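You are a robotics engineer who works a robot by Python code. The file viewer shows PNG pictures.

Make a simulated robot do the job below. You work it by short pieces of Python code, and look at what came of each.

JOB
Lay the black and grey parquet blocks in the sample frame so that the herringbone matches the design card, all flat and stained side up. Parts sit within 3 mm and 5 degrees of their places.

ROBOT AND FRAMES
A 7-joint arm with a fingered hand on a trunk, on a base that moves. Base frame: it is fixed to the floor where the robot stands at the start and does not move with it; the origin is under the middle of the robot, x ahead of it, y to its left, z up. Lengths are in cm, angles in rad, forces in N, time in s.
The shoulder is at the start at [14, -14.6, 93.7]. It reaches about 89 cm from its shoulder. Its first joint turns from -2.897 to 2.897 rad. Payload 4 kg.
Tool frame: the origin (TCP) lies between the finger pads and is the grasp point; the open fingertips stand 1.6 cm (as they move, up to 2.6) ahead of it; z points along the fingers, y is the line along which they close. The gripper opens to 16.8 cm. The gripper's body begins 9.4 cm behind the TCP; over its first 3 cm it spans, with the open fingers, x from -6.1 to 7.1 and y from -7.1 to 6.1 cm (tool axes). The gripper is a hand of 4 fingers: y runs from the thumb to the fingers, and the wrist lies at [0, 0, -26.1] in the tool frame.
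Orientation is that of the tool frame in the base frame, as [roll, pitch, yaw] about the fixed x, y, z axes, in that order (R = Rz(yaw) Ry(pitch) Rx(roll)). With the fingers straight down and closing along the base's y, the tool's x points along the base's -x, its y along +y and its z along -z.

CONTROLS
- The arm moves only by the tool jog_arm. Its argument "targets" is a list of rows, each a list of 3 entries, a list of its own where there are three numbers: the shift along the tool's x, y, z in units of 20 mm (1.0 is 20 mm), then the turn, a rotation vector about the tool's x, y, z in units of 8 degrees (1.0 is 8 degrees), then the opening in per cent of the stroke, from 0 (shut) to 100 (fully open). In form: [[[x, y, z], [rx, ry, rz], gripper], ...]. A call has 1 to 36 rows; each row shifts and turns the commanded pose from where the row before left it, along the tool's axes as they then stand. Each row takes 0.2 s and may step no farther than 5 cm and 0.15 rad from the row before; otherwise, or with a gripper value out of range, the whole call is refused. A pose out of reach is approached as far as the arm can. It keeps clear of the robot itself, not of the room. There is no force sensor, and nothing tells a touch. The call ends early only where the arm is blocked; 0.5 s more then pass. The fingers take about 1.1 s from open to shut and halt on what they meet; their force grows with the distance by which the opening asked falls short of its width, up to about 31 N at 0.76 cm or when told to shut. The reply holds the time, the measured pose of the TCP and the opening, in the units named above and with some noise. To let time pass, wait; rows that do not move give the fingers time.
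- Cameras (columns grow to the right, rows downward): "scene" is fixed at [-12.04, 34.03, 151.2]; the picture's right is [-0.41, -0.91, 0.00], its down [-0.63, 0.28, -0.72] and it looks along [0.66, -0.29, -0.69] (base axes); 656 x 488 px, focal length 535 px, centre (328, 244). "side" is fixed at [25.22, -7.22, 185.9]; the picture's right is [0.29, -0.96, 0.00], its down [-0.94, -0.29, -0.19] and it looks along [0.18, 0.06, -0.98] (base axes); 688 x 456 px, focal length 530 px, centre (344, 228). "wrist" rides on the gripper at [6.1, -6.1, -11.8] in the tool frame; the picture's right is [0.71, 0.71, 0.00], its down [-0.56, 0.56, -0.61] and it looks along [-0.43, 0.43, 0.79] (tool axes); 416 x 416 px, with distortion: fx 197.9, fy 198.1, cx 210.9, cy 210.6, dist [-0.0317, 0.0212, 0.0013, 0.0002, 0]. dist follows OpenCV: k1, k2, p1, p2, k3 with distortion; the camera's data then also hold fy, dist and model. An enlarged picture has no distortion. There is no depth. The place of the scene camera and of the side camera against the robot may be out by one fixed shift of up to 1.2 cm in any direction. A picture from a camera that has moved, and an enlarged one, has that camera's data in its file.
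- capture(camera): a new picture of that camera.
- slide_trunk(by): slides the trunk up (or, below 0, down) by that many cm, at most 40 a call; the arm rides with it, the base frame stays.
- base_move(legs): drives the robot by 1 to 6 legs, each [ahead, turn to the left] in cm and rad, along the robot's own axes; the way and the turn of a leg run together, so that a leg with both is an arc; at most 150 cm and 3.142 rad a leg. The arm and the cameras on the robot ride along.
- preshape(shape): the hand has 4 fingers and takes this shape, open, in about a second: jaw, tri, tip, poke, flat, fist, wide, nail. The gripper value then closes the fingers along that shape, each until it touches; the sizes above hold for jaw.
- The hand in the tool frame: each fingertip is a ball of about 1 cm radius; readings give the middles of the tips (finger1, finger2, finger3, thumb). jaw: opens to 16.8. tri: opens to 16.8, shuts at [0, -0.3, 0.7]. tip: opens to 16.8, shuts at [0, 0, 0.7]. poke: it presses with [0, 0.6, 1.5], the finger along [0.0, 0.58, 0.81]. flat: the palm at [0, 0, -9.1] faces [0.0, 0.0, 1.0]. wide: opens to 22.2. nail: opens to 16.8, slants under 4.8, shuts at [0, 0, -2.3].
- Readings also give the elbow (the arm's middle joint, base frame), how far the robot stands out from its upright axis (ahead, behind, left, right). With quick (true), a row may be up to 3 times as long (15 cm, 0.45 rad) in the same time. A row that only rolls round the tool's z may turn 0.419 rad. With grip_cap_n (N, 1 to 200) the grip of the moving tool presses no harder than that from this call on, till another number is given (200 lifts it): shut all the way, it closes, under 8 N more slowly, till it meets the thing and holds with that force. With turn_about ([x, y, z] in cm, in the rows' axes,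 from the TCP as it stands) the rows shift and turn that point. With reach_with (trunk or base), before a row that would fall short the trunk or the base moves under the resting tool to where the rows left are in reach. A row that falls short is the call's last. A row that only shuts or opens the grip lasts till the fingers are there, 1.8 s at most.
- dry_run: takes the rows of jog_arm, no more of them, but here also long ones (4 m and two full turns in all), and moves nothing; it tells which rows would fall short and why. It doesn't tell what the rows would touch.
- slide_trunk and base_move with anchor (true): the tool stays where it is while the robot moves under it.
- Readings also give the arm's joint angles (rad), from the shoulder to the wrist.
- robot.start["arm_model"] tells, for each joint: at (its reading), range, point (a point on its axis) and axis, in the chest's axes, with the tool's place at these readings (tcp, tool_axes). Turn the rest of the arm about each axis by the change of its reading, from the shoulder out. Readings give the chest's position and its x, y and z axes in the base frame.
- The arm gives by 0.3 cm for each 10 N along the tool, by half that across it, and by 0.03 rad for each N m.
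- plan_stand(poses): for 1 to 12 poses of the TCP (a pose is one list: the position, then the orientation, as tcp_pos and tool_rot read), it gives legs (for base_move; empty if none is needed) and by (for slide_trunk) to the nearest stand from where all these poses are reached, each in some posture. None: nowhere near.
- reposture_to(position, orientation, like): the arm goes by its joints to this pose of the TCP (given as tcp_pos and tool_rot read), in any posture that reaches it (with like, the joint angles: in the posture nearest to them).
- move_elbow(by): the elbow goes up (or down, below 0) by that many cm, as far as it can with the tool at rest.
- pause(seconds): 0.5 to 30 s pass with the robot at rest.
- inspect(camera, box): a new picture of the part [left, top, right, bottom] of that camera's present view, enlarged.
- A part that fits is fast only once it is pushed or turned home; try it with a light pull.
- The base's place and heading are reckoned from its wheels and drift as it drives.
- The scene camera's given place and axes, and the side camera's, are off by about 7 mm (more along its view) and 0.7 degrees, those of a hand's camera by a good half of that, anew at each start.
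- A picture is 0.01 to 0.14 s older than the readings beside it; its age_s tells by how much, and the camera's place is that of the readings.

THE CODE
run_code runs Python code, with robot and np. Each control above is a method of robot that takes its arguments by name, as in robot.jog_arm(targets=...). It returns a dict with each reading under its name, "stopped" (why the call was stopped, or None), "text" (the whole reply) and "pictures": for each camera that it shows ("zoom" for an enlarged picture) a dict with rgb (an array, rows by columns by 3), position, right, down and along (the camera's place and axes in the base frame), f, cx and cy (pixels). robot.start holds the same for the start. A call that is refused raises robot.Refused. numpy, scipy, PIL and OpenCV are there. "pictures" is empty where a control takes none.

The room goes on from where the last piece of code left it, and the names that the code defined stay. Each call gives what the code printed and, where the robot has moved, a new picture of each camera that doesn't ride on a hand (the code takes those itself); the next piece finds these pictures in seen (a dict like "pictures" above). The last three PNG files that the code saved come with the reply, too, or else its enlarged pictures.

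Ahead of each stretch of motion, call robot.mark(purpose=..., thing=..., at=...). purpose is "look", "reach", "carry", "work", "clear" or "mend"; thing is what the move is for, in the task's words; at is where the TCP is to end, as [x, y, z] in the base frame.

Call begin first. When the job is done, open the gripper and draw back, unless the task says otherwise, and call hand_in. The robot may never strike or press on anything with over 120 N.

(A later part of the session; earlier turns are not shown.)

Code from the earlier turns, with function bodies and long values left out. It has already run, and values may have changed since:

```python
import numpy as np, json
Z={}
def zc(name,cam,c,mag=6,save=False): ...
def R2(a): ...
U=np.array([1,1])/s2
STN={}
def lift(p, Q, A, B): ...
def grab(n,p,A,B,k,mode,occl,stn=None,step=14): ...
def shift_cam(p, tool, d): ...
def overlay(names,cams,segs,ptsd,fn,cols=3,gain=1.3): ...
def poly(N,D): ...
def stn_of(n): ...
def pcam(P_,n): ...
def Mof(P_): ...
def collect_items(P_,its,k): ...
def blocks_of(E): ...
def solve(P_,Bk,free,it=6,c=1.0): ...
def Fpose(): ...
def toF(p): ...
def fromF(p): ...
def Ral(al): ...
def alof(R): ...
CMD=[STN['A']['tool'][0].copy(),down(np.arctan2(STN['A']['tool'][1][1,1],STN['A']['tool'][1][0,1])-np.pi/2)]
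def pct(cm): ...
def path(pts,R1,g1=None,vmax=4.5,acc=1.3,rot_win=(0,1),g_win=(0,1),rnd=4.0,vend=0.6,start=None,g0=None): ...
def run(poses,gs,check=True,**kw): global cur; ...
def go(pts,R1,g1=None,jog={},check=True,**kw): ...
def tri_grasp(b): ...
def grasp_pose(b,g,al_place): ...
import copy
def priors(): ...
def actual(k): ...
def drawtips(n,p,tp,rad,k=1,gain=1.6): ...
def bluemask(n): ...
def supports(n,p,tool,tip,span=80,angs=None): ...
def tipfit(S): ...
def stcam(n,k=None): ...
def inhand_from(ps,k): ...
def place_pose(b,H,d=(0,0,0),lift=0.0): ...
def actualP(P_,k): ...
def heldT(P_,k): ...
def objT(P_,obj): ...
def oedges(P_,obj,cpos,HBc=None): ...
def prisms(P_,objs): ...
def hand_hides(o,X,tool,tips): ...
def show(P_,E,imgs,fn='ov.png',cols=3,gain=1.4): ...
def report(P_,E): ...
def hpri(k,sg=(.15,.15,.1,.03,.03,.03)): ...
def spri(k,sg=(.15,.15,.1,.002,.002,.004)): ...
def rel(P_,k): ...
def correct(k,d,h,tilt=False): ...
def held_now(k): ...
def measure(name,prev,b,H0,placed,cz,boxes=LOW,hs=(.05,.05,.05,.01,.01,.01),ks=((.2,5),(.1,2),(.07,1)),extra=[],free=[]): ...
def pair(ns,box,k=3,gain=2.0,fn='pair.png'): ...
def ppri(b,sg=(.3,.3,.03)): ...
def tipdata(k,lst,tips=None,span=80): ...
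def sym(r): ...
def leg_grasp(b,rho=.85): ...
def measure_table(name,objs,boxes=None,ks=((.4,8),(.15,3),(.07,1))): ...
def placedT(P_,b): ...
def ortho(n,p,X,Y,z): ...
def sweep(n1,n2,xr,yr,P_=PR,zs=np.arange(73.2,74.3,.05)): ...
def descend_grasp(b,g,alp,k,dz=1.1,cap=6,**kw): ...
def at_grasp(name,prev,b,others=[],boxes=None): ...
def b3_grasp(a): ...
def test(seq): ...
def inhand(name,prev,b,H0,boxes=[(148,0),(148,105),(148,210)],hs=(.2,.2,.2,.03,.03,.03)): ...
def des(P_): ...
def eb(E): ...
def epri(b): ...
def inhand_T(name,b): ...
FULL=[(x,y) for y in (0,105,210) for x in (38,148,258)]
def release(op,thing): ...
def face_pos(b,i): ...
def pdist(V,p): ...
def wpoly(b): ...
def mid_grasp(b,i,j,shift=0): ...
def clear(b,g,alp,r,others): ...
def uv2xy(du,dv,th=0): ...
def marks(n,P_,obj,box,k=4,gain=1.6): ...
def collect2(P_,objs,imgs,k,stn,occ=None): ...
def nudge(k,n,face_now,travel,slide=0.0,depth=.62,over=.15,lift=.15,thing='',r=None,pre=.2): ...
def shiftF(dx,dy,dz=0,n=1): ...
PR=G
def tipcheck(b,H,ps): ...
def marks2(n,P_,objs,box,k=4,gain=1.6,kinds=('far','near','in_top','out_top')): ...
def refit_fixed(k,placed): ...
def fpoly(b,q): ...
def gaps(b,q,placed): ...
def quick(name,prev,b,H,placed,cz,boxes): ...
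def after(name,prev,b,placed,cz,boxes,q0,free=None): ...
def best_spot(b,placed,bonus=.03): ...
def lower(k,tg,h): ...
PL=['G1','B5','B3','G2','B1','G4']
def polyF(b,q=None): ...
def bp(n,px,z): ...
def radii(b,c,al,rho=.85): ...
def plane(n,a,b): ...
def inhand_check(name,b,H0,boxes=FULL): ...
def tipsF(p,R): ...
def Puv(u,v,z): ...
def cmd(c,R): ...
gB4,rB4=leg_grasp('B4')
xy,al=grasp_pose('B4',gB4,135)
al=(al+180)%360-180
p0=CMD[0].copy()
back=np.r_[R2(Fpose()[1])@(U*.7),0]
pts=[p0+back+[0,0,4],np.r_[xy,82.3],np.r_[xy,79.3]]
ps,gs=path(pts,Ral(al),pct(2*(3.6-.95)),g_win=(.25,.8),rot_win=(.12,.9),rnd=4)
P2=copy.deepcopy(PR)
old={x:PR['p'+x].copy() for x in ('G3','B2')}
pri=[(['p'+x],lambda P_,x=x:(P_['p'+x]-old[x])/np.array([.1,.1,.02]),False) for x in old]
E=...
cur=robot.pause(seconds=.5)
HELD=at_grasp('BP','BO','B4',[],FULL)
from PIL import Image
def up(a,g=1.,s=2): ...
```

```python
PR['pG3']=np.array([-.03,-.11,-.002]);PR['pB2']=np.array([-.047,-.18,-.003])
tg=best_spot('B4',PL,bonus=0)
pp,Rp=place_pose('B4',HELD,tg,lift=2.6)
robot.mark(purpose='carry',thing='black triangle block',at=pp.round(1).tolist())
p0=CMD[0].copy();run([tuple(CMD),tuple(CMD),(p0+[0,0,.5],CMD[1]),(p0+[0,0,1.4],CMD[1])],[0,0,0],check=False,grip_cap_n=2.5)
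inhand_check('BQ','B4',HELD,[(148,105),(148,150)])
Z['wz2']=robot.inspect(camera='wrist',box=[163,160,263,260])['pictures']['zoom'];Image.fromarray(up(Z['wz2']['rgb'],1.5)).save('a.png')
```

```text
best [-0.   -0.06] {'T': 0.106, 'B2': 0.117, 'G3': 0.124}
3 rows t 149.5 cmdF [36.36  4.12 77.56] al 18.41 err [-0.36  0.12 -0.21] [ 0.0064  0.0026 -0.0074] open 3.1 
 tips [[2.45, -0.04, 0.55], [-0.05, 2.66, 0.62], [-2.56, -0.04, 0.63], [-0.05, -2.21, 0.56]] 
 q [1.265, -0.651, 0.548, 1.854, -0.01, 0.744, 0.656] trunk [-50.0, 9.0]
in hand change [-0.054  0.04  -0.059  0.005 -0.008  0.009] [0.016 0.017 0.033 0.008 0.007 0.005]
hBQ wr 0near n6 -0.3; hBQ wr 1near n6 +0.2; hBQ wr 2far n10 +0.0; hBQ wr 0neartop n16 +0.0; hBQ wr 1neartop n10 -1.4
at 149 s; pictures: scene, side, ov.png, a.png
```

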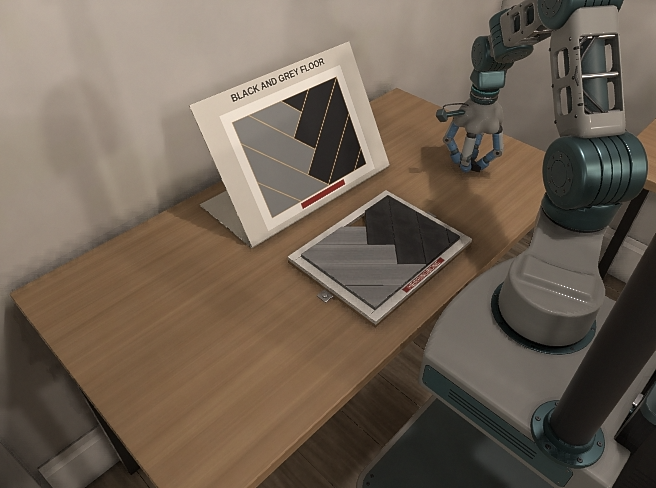

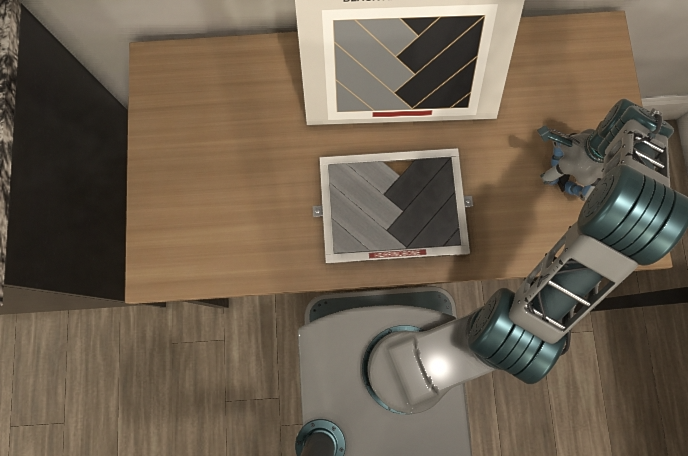

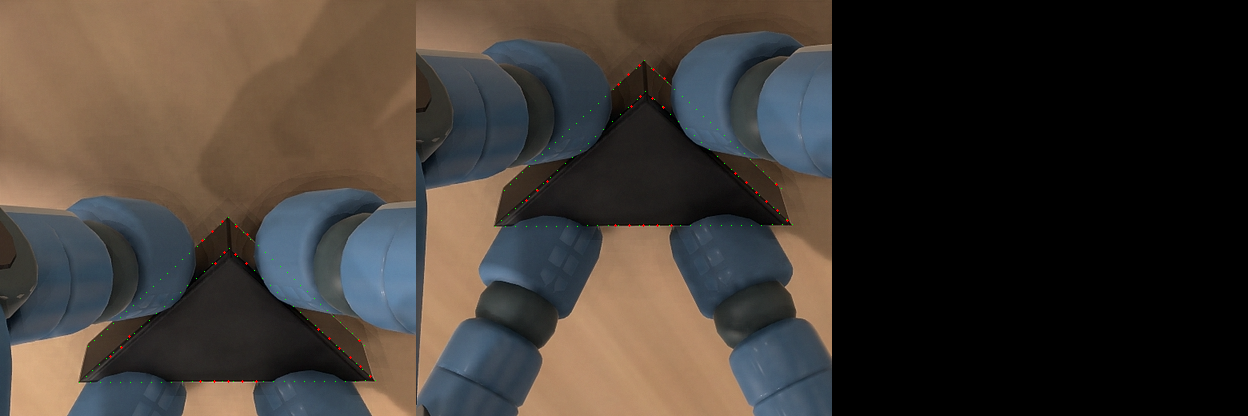

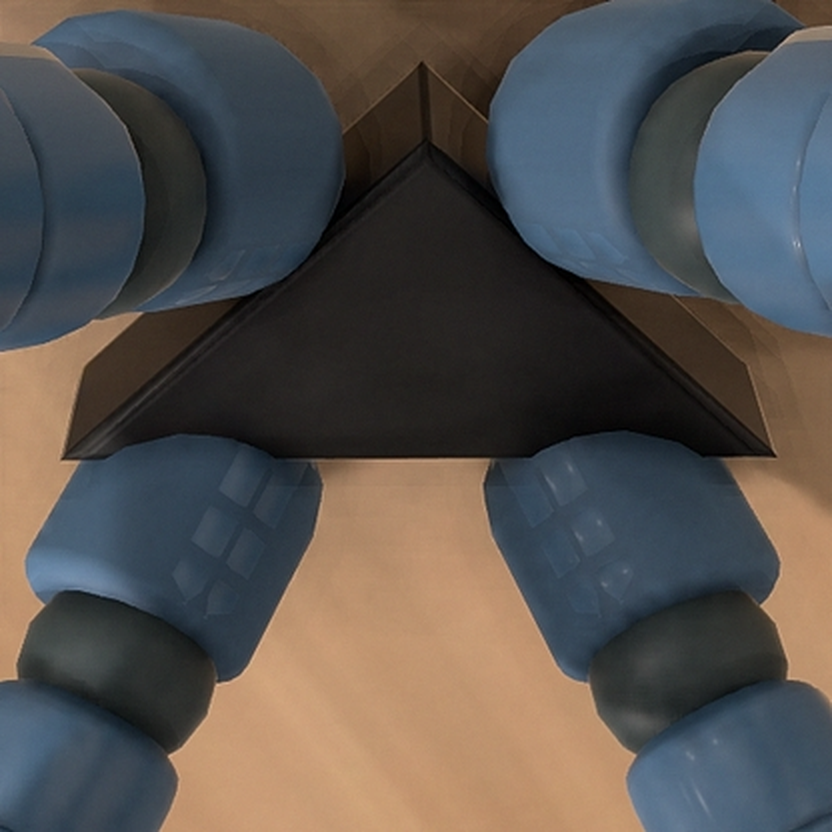

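```python
HELD=held_now('BQ');print(HELD[1])
pp,Rp=place_pose('B4',HELD,(0.08,-.1,0),lift=2.6)
p0=CMD[0].copy();f0=toF(p0)
pts=[fromF([f0[0]-1.5,f0[1]+.2,81]),np.r_[pp[:2],81.6],pp]
ps,gs=path(pts,Rp,rot_win=(.02,.93),rnd=4,acc=1.0,vmax=3.8)
print(np.array([np.r_[toF(p),alof(R)] for p,R in ps]).round(1).tolist(),tipcheck('B4',HELD,ps))
run(ps,gs)
E=measure('BR','X0','B4',HELD,PL,(fromF([2,7,77]),5),boxes=FULL,hs=(.05,.05,.03,.006,.006,.01),ks=((.35,8),(.15,3),(.07,1)))
```

```text
[-0.02882876  0.21243339  0.50316965]
[[36.4, 4.1, 77.6, 18.4], [36.1, 4.1, 78.1, 23.8], [35.6, 4.2, 79.3, 31.8], [34.0, 4.4, 80.6, 39.8], [31.1, 4.8, 81.1, 47.8], [28.1, 5.1, 81.1, 55.8], [25.1, 5.5, 81.2, 63.8], [22.1, 5.8, 81.2, 71.8], [19.1, 6.2, 81.3, 79.8], [16.2, 6.6, 81.3, 87.8], [13.2, 6.9, 81.4, 95.8], [10.2, 7.3, 81.5, 103.8], [7.2, 7.6, 81.5, 111.8], [4.3, 8.0, 81.5, 119.8], [2.4, 8.2, 81.0, 127.8], [2.1, 8.2, 79.8, 134.9], [2.1, 8.2, 79.3, 134.9]] 9.0
16 rows t 153.2 cmdF [ 2.11  8.23 79.3 ] al 134.87 err [-0.11  0.35 -0.07] [ 0.0085  0.0027 -0.0041] open 3.05 
 tips [[2.5, -0.05, 0.61], [-0.05, 2.66, 0.62], [-2.56, -0.04, 0.63], [-0.01, -2.15, 0.67]] 
 q [0.998, -1.302, 0.363, 2.077, -0.01, 0.698, -0.463] trunk [-50.0, 9.0]
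c_BR 2664.4 156.2 358.5 (488, 656, 3)
actual-cmd [-0.151  0.139 -0.09 ] [ 0.0085  0.003  -0.0056] st [ 0.12  -0.042 -0.092 -0.     0.001 -0.002] sd [0.005 0.003 0.005 0.    0.001 0.   ]
in hand [ 0.023  0.02   0.008 -0.002  0.002  0.005] [0.015 0.015 0.023 0.005 0.005 0.004]
B4 bottom offset [-0.142 -0.18 ] turn -0.0101 bottom above floor [2.53 2.48 2.5 ]
F wr 2out_top n18 +0.8; F wr 3out_top n10 +0.3; F sc 0in_top n7 +0.2; F sc 2out_top n12 +0.1; F sc 3out_top n22 +0.0; pB3 wr 2far n1 +0.2; pB3 wr 3neartop n25 -0.1; pB3 sc 2far n4 +0.1; pB3 sc 3neartop n19 +0.1; pG2 wr 3neartop n26 -2.0; pG2 sc 3far n38 -0.2; pG2 sc 0neartop n2 -0.0; pG2 sc 2neartop n2 -0.4; pB1 wr 1far n24 +5.3; pB1 wr 2far n25 -0.4; pB1 wr 3near n10 +1.1; pB1 sc 1far n19 +1.4; pB1 sc 2far n8 -0.4; pB1 sc 0neartop n9 +0.6; pB1 sc 3neartop n19 -0.2; pG4 wr 2far n9 +3.2; pG4 wr 1far n26 -0.0; pG4 wr 0far n1 +0.0; pG4 wr 4far n5 -0.4; pG4 sc 2far n7 -0.5; pG4 sc 3far n27 +0.3; pG4 sc 4far n5 -1.1; pG4 sc 0neartop n6 -0.4; pG4 sc 1neartop n28 +0.2; pB2 wr 1far n43 -0.1; pB2 wr 0far n24 -3.0; pB2 wr 3far n16 -1.1; pB2 sc 1far n13 -0.5; pB2 sc 0neartop n9 -0.5; pB2 sc 3neartop n7 -0.9; pG3 wr 1neartop n24 +1.0; pG3 wr 0far n13 +0.7; pG3 wr 2far n3 +0.0; pG3 sc 1far n6 -0.1; pG3 sc 2far n4 -1.4; pG3 sc 3far n11 -0.6; pG3 sc 0neartop n18 -1.4; hBR wr 0near n2 +0.4; hBR wr 1near n2 -0.4; hBR wr 2far n12 +0.0; hBR wr 0neartop n10 -0.2; hBR wr 1neartop n5 +1.0; hBR sc 0near n4 +2.2; hBR sc 2far n1 +0.1; hBR sc 0neartop n4 -0.4
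at 153 s; pictures: scene, side, ov.png, ov2.png
```

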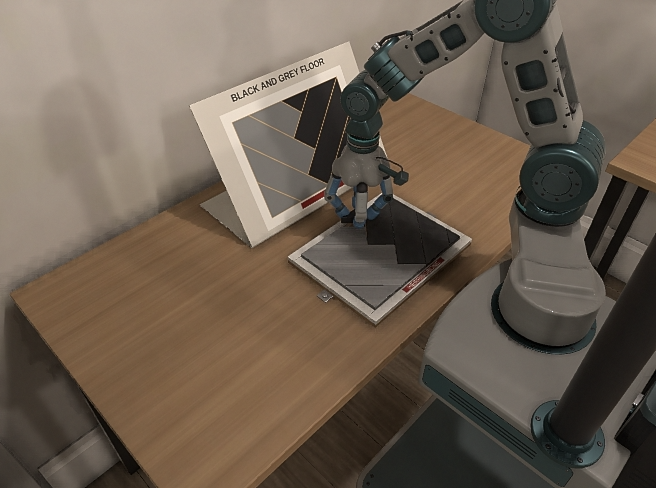

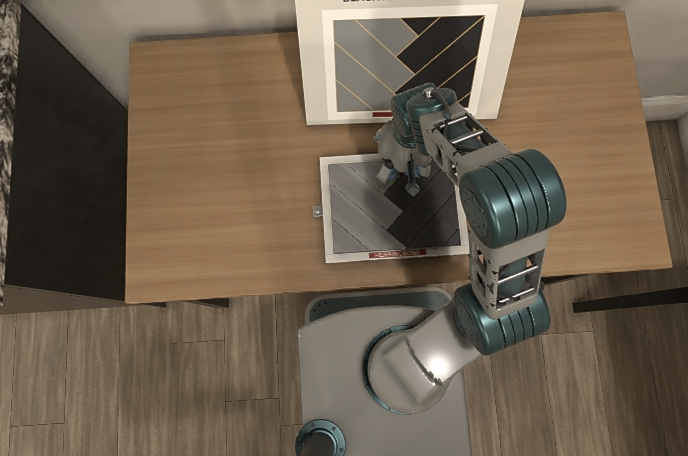

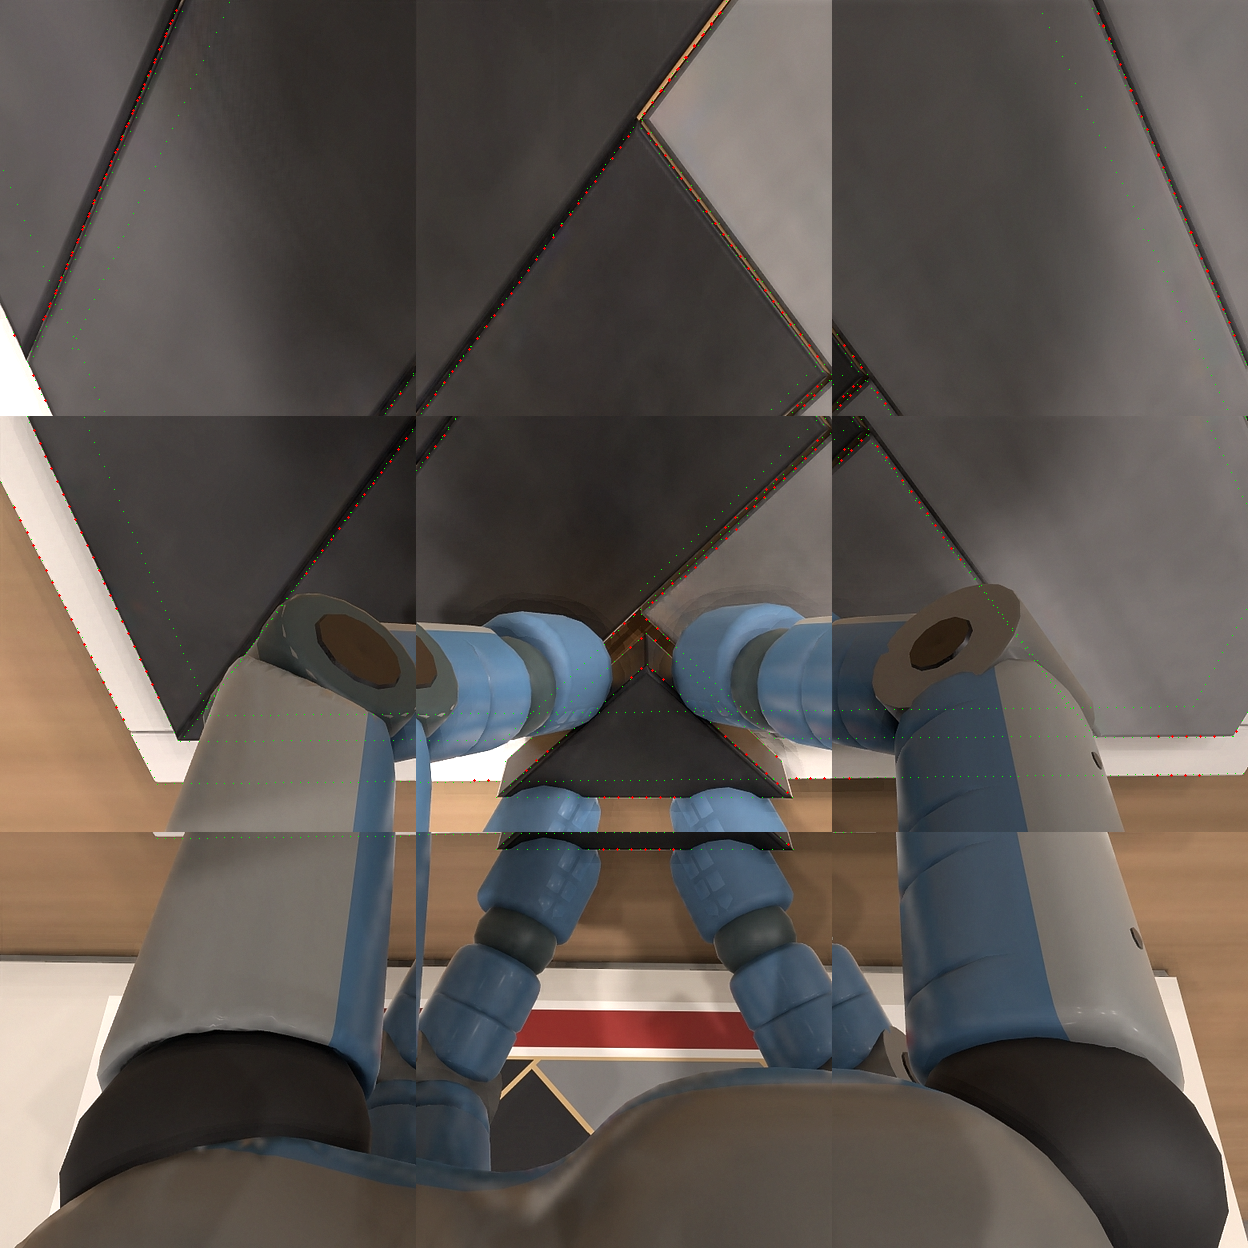

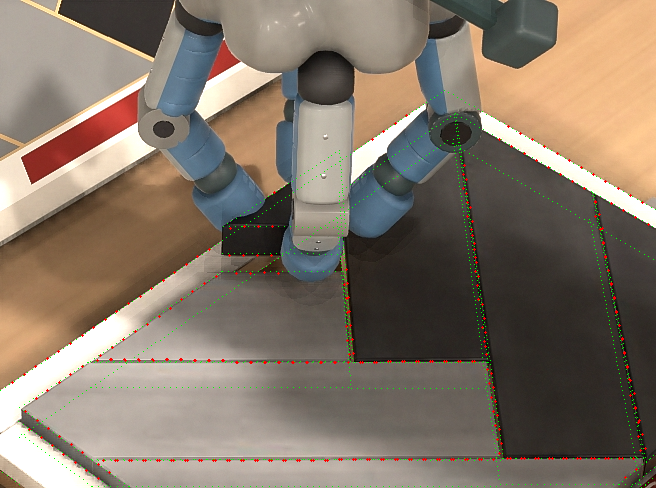

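```python
ks=list(STN)
for k in ks:
    s=STN[k]
    if 'rd' in s:
        t=s['tips'];print(k,s['rd'].get('time'),s.get('held'),np.hypot(t[:,0],t[:,1]).round(2),end=' | ')
print()
import io,contextlib
for i,k in enumerate(ks[:-1]):
    b=STN[k].get('held');k2=ks[i+1]
    if b and not STN[k2].get('held') and k not in ('BD','BG') and 'st'+k2 in PR:
        try:
            with contextlib.redirect_stdout(io.StringIO()): q,hz=rel(PR,k)
            P2=copy.deepcopy(PR);P2['p'+b]=q.copy()
            pri=[(['p'+b],lambda P_:(P_['p'+b]-q)/np.array([.3,.3,.03]),False)]
            im=STN[k2]['tiles']+(['c_'+k2] if 'c_'+k2 in Z else [])
            if 'E' in STN[k2]: E=[e for e in STN[k2]['E'] if e[0]=='p'+b]
            else: E=[]
            if not E: E=collect2(P2,['p'+b],im,.4,k2)
            solve(P2,eb(E)+pri,['p'+b],c=3)
            pa,Ra=actual(k);d=P2['p'+b]-q;dt=Ra.T@np.r_[R2(Fpose()[1])@d[:2],0];t=STN[k]['tips'];r=np.hypot(t[:,0],t[:,1])
            print(b,k,k2,'q',q.round(2),'h',np.mean(hz).round(2),'shift tool',dt[:2].round(2),'turn',d[2].round(3),'f1-f3,f2-th',(r[0]-r[2]).round(2),(r[1]-r[3]).round(2))
        except Exception as e: print(b,k,k2,repr(e))
```

```text
A 8.3 None [9.3  9.19 9.29 9.31] | B 11.0 None [4.43 4.36 4.34 4.47] | C 14.7 None [3.06 3.45 3.72 3.33] | D 19.9 G1 [2.92 3.18 3.72 3.14] | E 21.1 G1 [2.92 3.18 3.72 3.14] | F 22.4 None [4.17 4.18 4.21 4.02] | G 23.6 None [4.17 4.14 4.31 4.02] | H 24.3 None [4.17 4.14 4.31 4.02] | I 28.5 None [2.95 2.96 2.86 2.92] | J 31.0 None [1.96 1.97 2.03 2.14] | K 32.1 None [1.31 1.67 1.66 1.59] | L 33.3 None [2.95 3.01 2.93 2.94] | M 35.8 None [2.01 2.04 1.89 2.1 ] | N 36.9 None [2.01 2.04 1.97 2.1 ] | O 40.3 B5 [1.89 2.04 1.97 2.1 ] | P 41.4 B5 [1.89 2.04 1.97 2.1 ] | Q 42.4 None [2.07 2.12 2.12 2.21] | R 43.3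 None [2.44 2.66 2.5  2.61] | S 45.5 None [5.79 5.82 5.62 5.8 ] | T 48.2 None [4.69 4.83 4.35 4.5 ] | U 49.3 B3 [4.69 4.83 4.35 4.5 ] | V 53.7 B3 [4.69 4.83 4.37 4.5 ] | W 55.0 B3 [4.69 4.83 4.37 4.5 ] | X 56.2 None [5.38 5.38 5.3  5.31] | Y 57.3 None [5.38 5.38 5.47 5.4 ] | Z 61.7 None [5.81 5.78 5.78 5.81] | AA 64.1 G2 [4.98 4.93 4.91 4.76] | AB 66.8 G2 [4.94 4.93 4.91 4.76] | AC 67.6 G2 [4.94 4.93 4.91 4.76] | AD 68.3 G2 [4.94 4.93 4.91 4.76] | AE 69.4 None [5.62 5.62 5.63 5.6 ] | AF 70.9 None [5.62 5.62 5.75 5.6 ] | AG 71.4 None [5.62 5.62 5.64 5.6 ] | AH 72.0 None [5.62 5.62 5.64 5.72] | AI 75.5 None [5.69 5.72 5.64 5.79] | AJ 78.0 None [4.9  4.92 4.91 4.84] | AK 82.3 B1 [4.9  4.92 4.72 4.78] | AL 83.3 B1 [4.9  4.92 4.72 4.78] | AM 83.6 B1 [4.9  4.92 4.72 4.78] | AN 84.7 None [5.63 5.61 5.57 5.62] | AO 86.0 None [5.73 5.67 5.57 5.62] | AP 89.0 None [5.73 5.67 5.63 5.73] | AQ 91.2 None [5.   4.95 4.92 4.85] | AR 95.2 G4 [4.9  4.88 4.79 4.83] | AS 96.3 G4 [4.9  4.94 4.79 4.83] | AT 97.5 None [5.54 5.57 5.71 5.65] | AU 99.0 None [5.7  5.73 5.71 5.65] | AV 103.2 None [5.7  5.73 5.74 5.83] | AW 105.5 None [4.98 5.07 4.75 4.9 ] | AX 109.1 B2 [4.88 4.89 4.83 4.9 ] | AY 110.1 B2 [4.88 4.89 4.83 4.9 ] | AZ 111.2 None [5.55 5.56 5.62 5.69] | BA 112.5 None [5.55 5.73 5.62 5.58] | BB 115.9 None [5.6  5.57 5.62 5.58] | BC 118.5 None [4.52 3.77 4.53 4.37] | BD 122.5 G3 [1.51 0.75 1.37 0.89] | BE 125.1 None [5.03 5.11 5.09 5.04] | BF 127.5 None [4.35 3.62 4.32 4.28] | BG 128.5 G3 [4.35 2.46 4.32 4.42] | BH 130.7 None [5.05 5.26 5.25 5.2 ] | BI 134.4 None [4.32 3.59 4.27 3.73] | BJ 135.3 G3 [4.32 3.59 4.27 3.73] | BK 138.2 G3 [4.36 3.44 4.27 3.73] | BL 139.4 G3 [4.36 3.44 4.27 3.73] | BM 140.7 None [5.11 5.01 4.99 5.  ] | BN 142.0 None [5.11 5.07 4.99 5.  ] | BO 145.3 None [3.55 3.64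 3.6  3.58] | BP 148.3 None [2.51 2.35 2.42 2.26] | BQ 149.5 B4 [2.45 2.66 2.56 2.21] | BR 153.2 B4 [2.5  2.66 2.56 2.15] | 
G1 E F q [0.02 0.09 0.01] h 0.69 shift tool [-0.2   0.06] turn -0.018 f1-f3,f2-th -0.8 0.04
B3 W X q [-0.06 -0.11  0.01] h 0.78 shift tool [-0.11 -0.08] turn -0.001 f1-f3,f2-th 0.32 0.33
G2 AD AE q [ 0.05  0.   -0.  ] h 1.44 shift tool [-0.08 -0.18] turn 0.005 f1-f3,f2-th 0.03 0.17
B1 AM AN q [-0.09  0.19 -0.  ] h 1.5 shift tool [ 0.03 -0.14] turn -0.004 f1-f3,f2-th 0.18 0.14
G4 AS AT q [-0.02 -0.04  0.  ] h 1.19 shift tool [0.06 0.07] turn -0.005 f1-f3,f2-th 0.11 0.11
B2 AY AZ q [-0.02 -0.01 -0.  ] h 1.47 shift tool [ 0.03 -0.02] turn -0.016 f1-f3,f2-th 0.05 -0.01
G3 BL BM q [ 0.01 -0.09  0.  ] h 1.59 shift tool [-0.    0.24] turn -0.002 f1-f3,f2-th 0.09 -0.29
at 153 s; pictures: none, as the robot has not moved
```

```python
tg=(-.11,.025,0);H=held_now('BR');print(H[1],gaps('B4',np.array(tg),PL))
lower('BR',tg,2.27-H[1][2])
q,g=quick('BS','BR','B4',H,PL,(fromF([2,7,77]),6),FULL)
Z['wz3']=robot.inspect(camera='wrist',box=[163,135,263,235])['pictures']['zoom'];Image.fromarray(up(Z['wz3']['rgb'],1.5)).save('a.png')
```

```text
[-0.00557269  0.23246625  0.51105581] {'T': 0.021, 'B2': 0.255, 'G3': 0.106}
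B4 bottom offset [-0.142 -0.18 ] turn -0.0101 bottom above floor [2.53 2.48 2.5 ]
3 rows t 154.0 cmdF [ 2.15  8.44 78.56] al 135.45 err [-0.12  0.21  0.01] [ 0.0094  0.0024 -0.0062] open 3.17 
 tips [[2.5, -0.05, 0.61], [-0.05, 2.66, 0.62], [-2.56, -0.04, 0.63], [-0.02, -2.22, 0.63]] 
 q [0.997, -1.295, 0.384, 2.075, -0.01, 0.679, -0.475] trunk [-50.0, 9.0]
c_BS 3220.2 120.4 385.4 (488, 656, 3)
F wr 2out_top n15 +0.4; F wr 3out_top n23 +1.1; F sc 2out_top n10 +0.2; F sc 3in_bot n1 -0.2; F sc 3out_top n22 +0.3; pB3 wr 3neartop n23 +0.1; pG2 wr 3neartop n20 -2.1; pB1 wr 1far n17 +3.6; pB1 wr 2far n27 -0.3; pB1 sc 2far n10 -0.3; pB1 sc 3neartop n21 -0.1; pG4 wr 2far n1 +3.3; pG4 wr 3neartop n24 +0.8; pG4 wr 1far n21 -0.3; pG4 wr 4far n6 -0.2; pG4 sc 2far n6 -0.8; pG4 sc 3far n33 -0.3; pG4 sc 4far n3 -0.8; pB2 wr 1far n47 -0.2; pB2 wr 0far n25 +3.7; pB2 wr 3far n23 -1.1; pB2 sc 1far n17 -1.0; pB2 sc 0neartop n11 -1.1; pB2 sc 3neartop n7 -1.1; pG3 wr 1neartop n25 +1.0; pG3 wr 0far n11 +2.2; pG3 wr 2far n2 +1.1; pG3 sc 1far n7 +0.7; pG3 sc 2far n4 +0.0; pG3 sc 3far n13 -0.5; pG3 sc 0neartop n17 +1.0; hBS wr 0near n2 +0.4; hBS wr 1near n3 +1.8; hBS wr 2far n12 -0.2; hBS wr 0neartop n10 -0.5; hBS wr 1neartop n6 +1.8; hBS sc 0near n5 +1.8; hBS sc 2far n2 -0.1; hBS sc 0neartop n4 -1.1
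B4 bottom offset [-0.117  0.017] turn -0.0001 bottom above floor [1.9  1.85 1.86]
u,v -0.071 0.095 {'T': 0.028, 'B2': 0.255, 'G3': 0.096}
at 154 s; pictures: scene, side, ov.png, ov2.png, a.png
```

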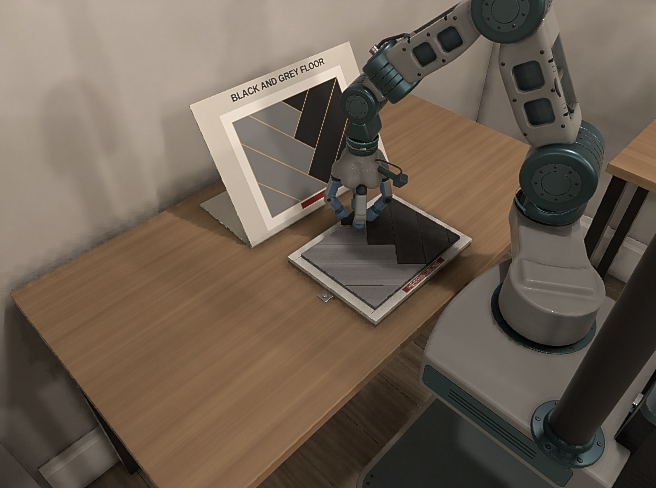

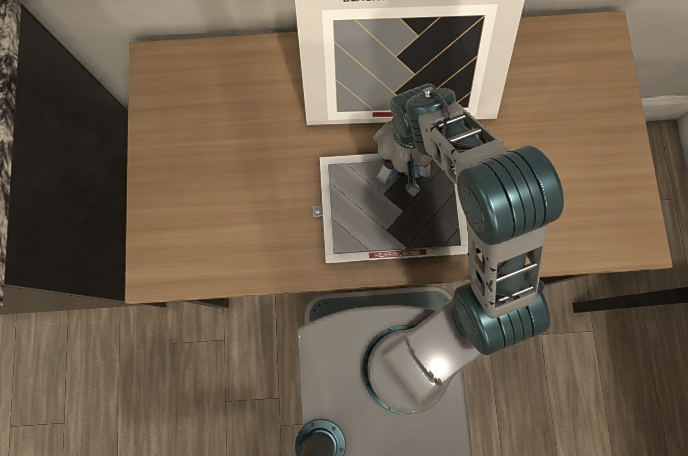

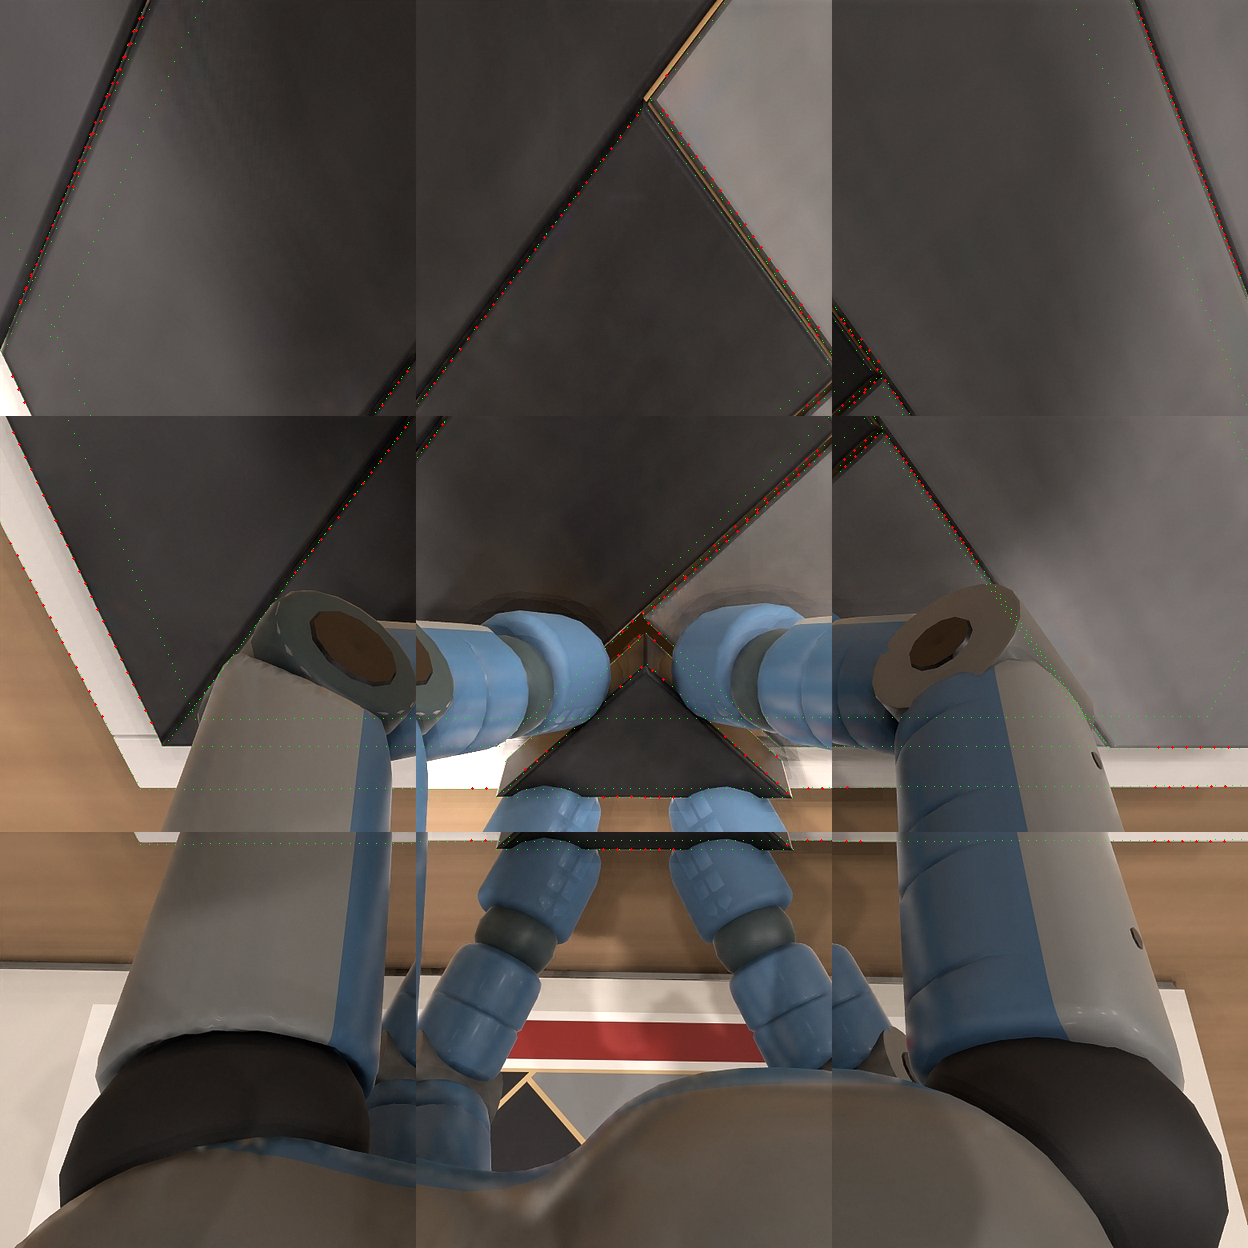

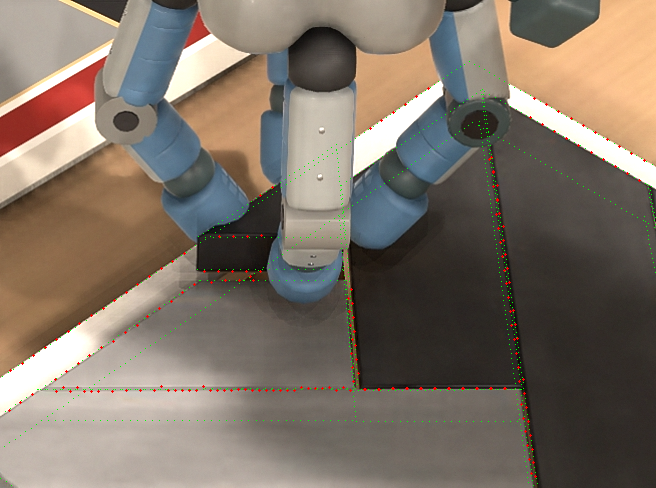

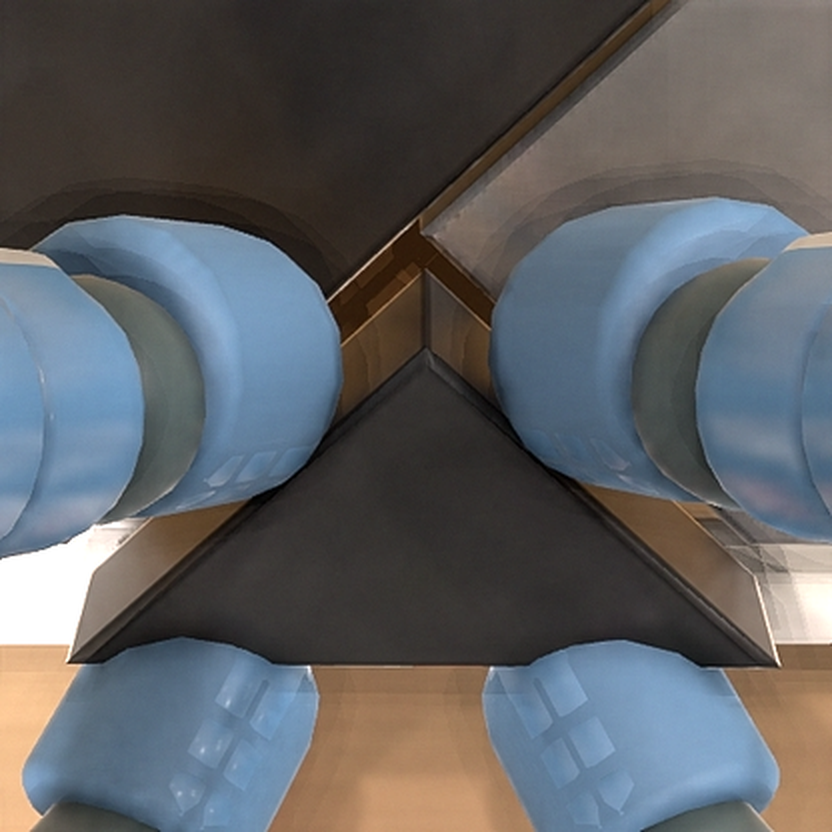

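```python
release(2*(3.4-.95),'black triangle block')
after('BT','BS','B4',PL,(fromF([2,7,77]),6),FULL,np.array([0,-.06,0]))
Z['wz4']=robot.inspect(camera='wrist',box=[163,125,263,225])['pictures']['zoom'];Image.fromarray(up(Z['wz4']['rgb'],1.7)).save('a.png')
```

```text
2 rows t 155.2 cmdF [ 2.15  8.44 78.56] al 135.45 err [-0.14  0.18  0.  ] [ 0.0094  0.0024 -0.0062] open 5.01 
 tips [[3.41, -0.03, 0.52], [0.01, 3.4, 0.59], [-3.4, 0.04, 0.67], [-0.01, -3.34, 0.6]] 
 q [0.997, -1.297, 0.384, 2.075, -0.01, 0.677, -0.475] trunk [-50.0, 9.0]
c_BT 3220.2 120.4 385.4 (488, 656, 3)
F wr 2out_top n13 +2.0; F wr 3out_top n41 -0.0; F sc 2out_top n8 +0.2; F sc 3out_top n24 +0.3; pB3 wr 3neartop n24 +0.4; pG2 wr 3neartop n21 -2.5; pB1 wr 1far n21 +5.0; pB1 wr 2far n18 -0.4; pB1 wr 3near n8 +1.2; pB1 sc 2far n8 -0.3; pB1 sc 3neartop n19 -0.2; pG4 wr 2far n8 +3.3; pG4 wr 1far n20 +0.1; pG4 sc 2far n6 -0.8; pG4 sc 3far n33 -0.3; pG4 sc 4far n3 -0.8; pB2 wr 1far n41 -0.1; pB2 wr 0far n26 -0.4; pB2 wr 3far n26 -1.7; pB2 wr 2far n6 -0.4; pB2 sc 1far n15 -1.0; pB2 sc 2far n4 +0.5; pB2 sc 0neartop n11 -1.1; pB2 sc 3neartop n6 -1.1; pG3 wr 1neartop n17 -2.5; pG3 wr 2far n13 +1.9; pG3 wr 3far n7 -1.9; pG3 wr 0far n5 +1.5; pG3 sc 1far n6 -0.0; pG3 sc 2far n4 +0.4; pG3 sc 3far n13 -0.6; pG3 sc 0neartop n18 -0.6; pB4 wr 2far n19 +0.1; pB4 wr 0neartop n12 +1.9; pB4 wr 1neartop n13 +1.0; pB4 sc 2far n6 +0.8; pB4 sc 0neartop n5 +1.4
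actual-cmd [-0.271  0.145  0.023]
B4 [-0.092 -0.028 -0.001] u,v -0.085 0.045 {'T': 0.069, 'B2': 0.207, 'G3': 0.085}
at 155 s; pictures: scene, side, ov.png, ov2.png, a.png
```

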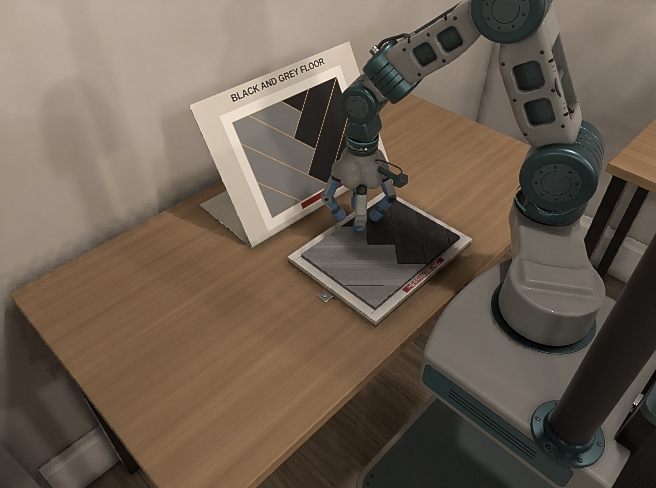

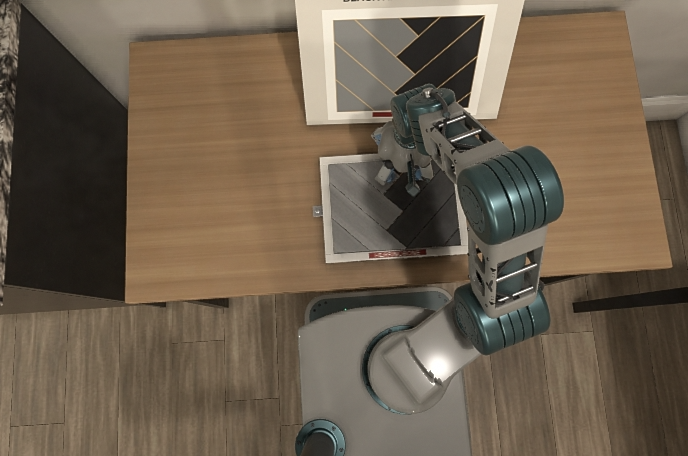

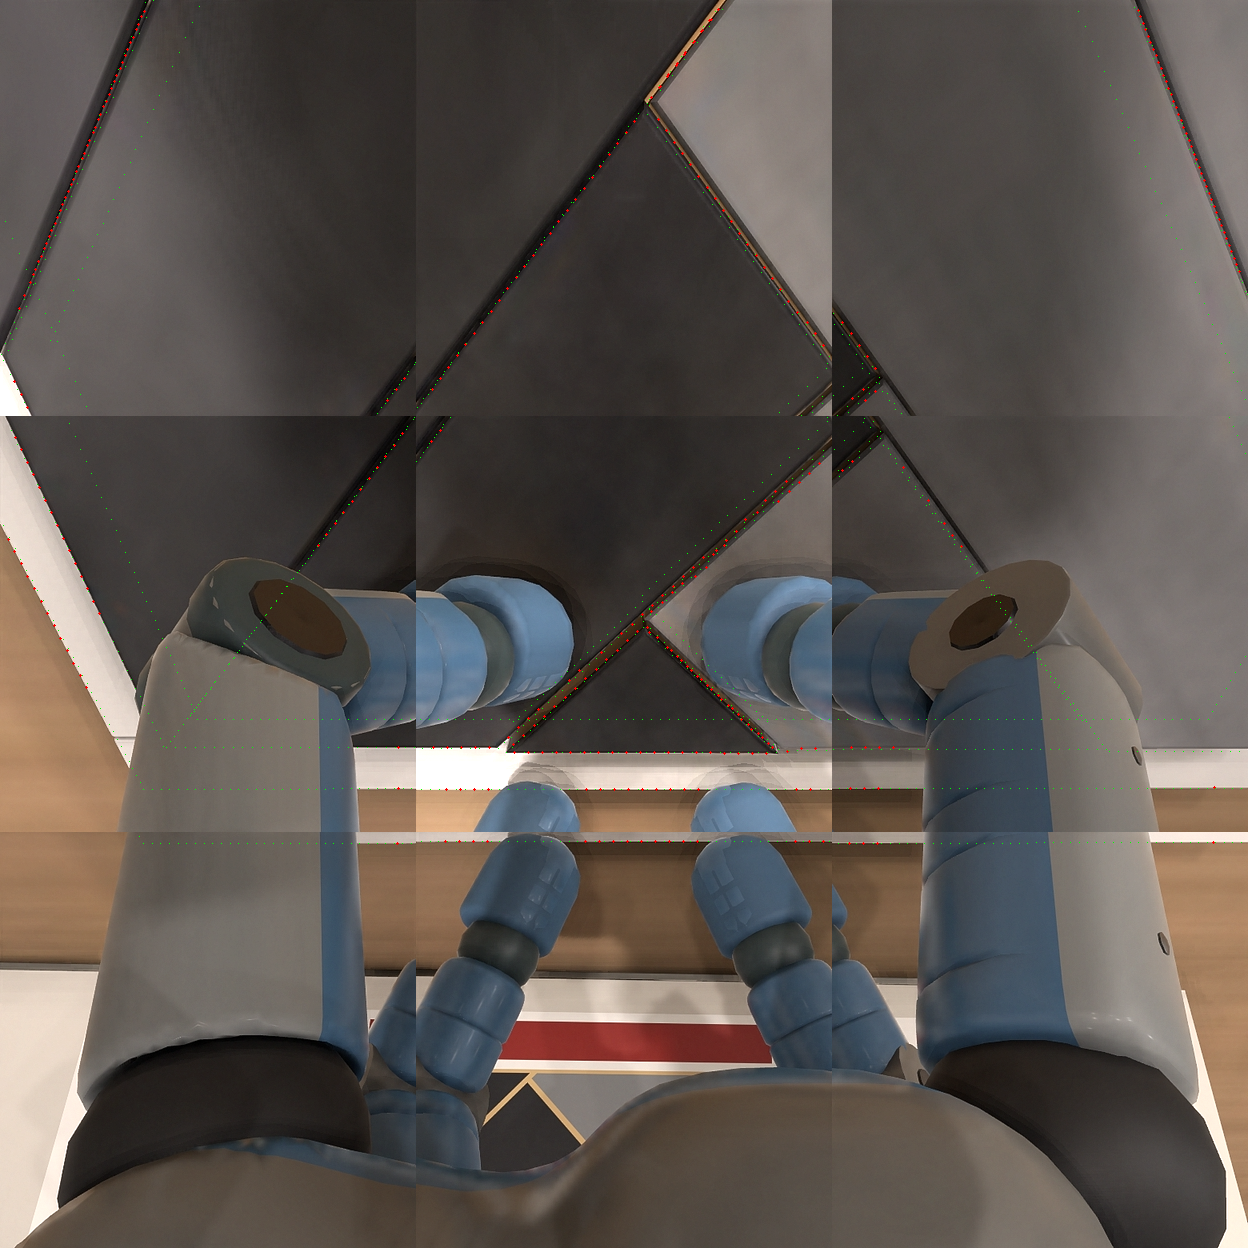

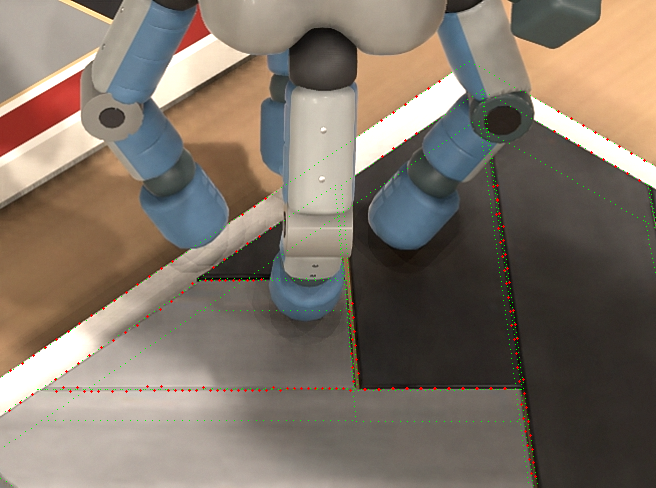

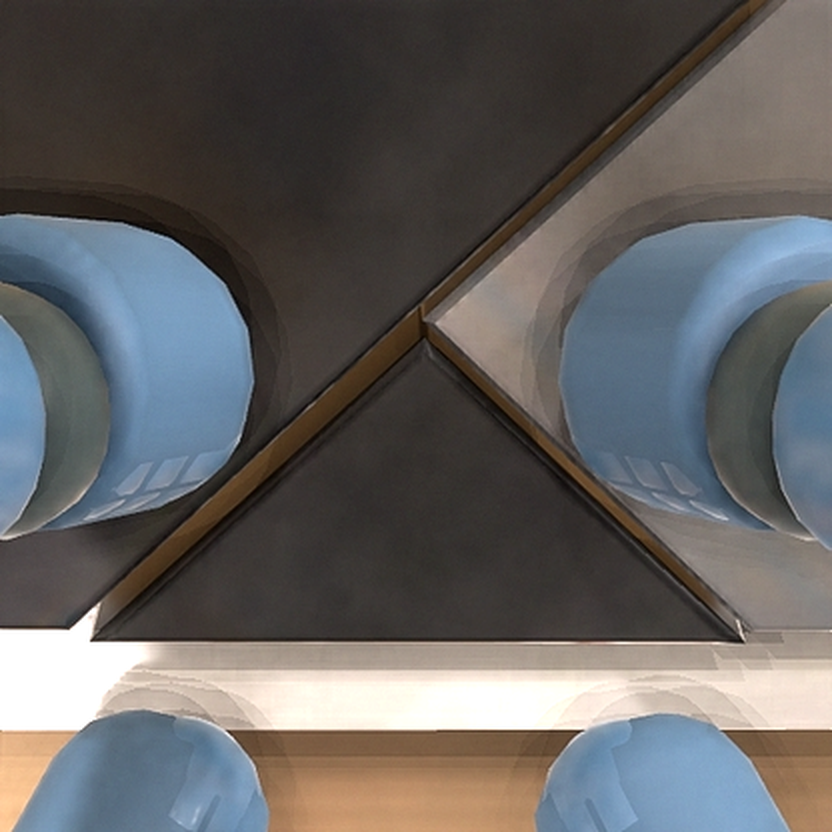

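```python
zc('c_b4','scene',(357,232),6,True)
```

```text
c_b4 3220.2 156.5 313.2 (488, 656, 3)
at 155 s; pictures: c_b4.png
```

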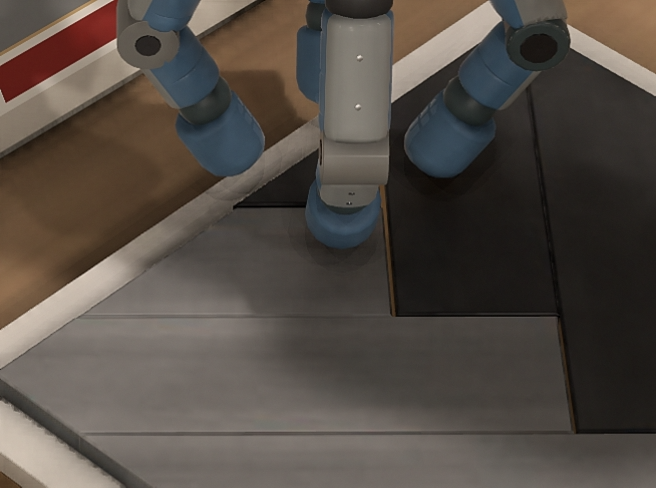

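```python
PL.append('B4')
p0=CMD[0].copy();end=fromF([27,-2,94])
ps,gs=path([p0+[0,0,6],end],CMD[1],100,g_win=(.35,.95),rnd=4)
robot.mark(purpose='clear',thing='sample frame',at=end.round(1).tolist())
run(ps,gs,grip_cap_n=200)
zc('s_fin','side',(395,205),3.8,True);zc('c_fin','scene',(380,255),3.3,True);zc('s_card','side',(402,62),3.8,True)
```

```text
11 rows t 157.8 cmdF [27. -2. 94.] al 135.45 err [-0.28  0.06 -0.17] [ 0.0027  0.0021 -0.0052] open 16.76 
 tips [[9.34, -0.06, 0.72], [0.05, 9.28, 0.7], [-9.29, -0.05, 0.66], [0.02, -9.29, 0.73]] 
 q [1.473, -1.079, 0.01, 1.963, -0.007, 1.171, -1.169] trunk [-50.0, 9.0]
s_fin 2012.7 152.1 315.4 (456, 688, 3)
c_fin 1763.8 158.2 207.7 (488, 656, 3)
s_card 2012.7 121.7 858.8 (456, 688, 3)
at 158 s; pictures: scene, side, s_fin.png, c_fin.png, s_card.png
```

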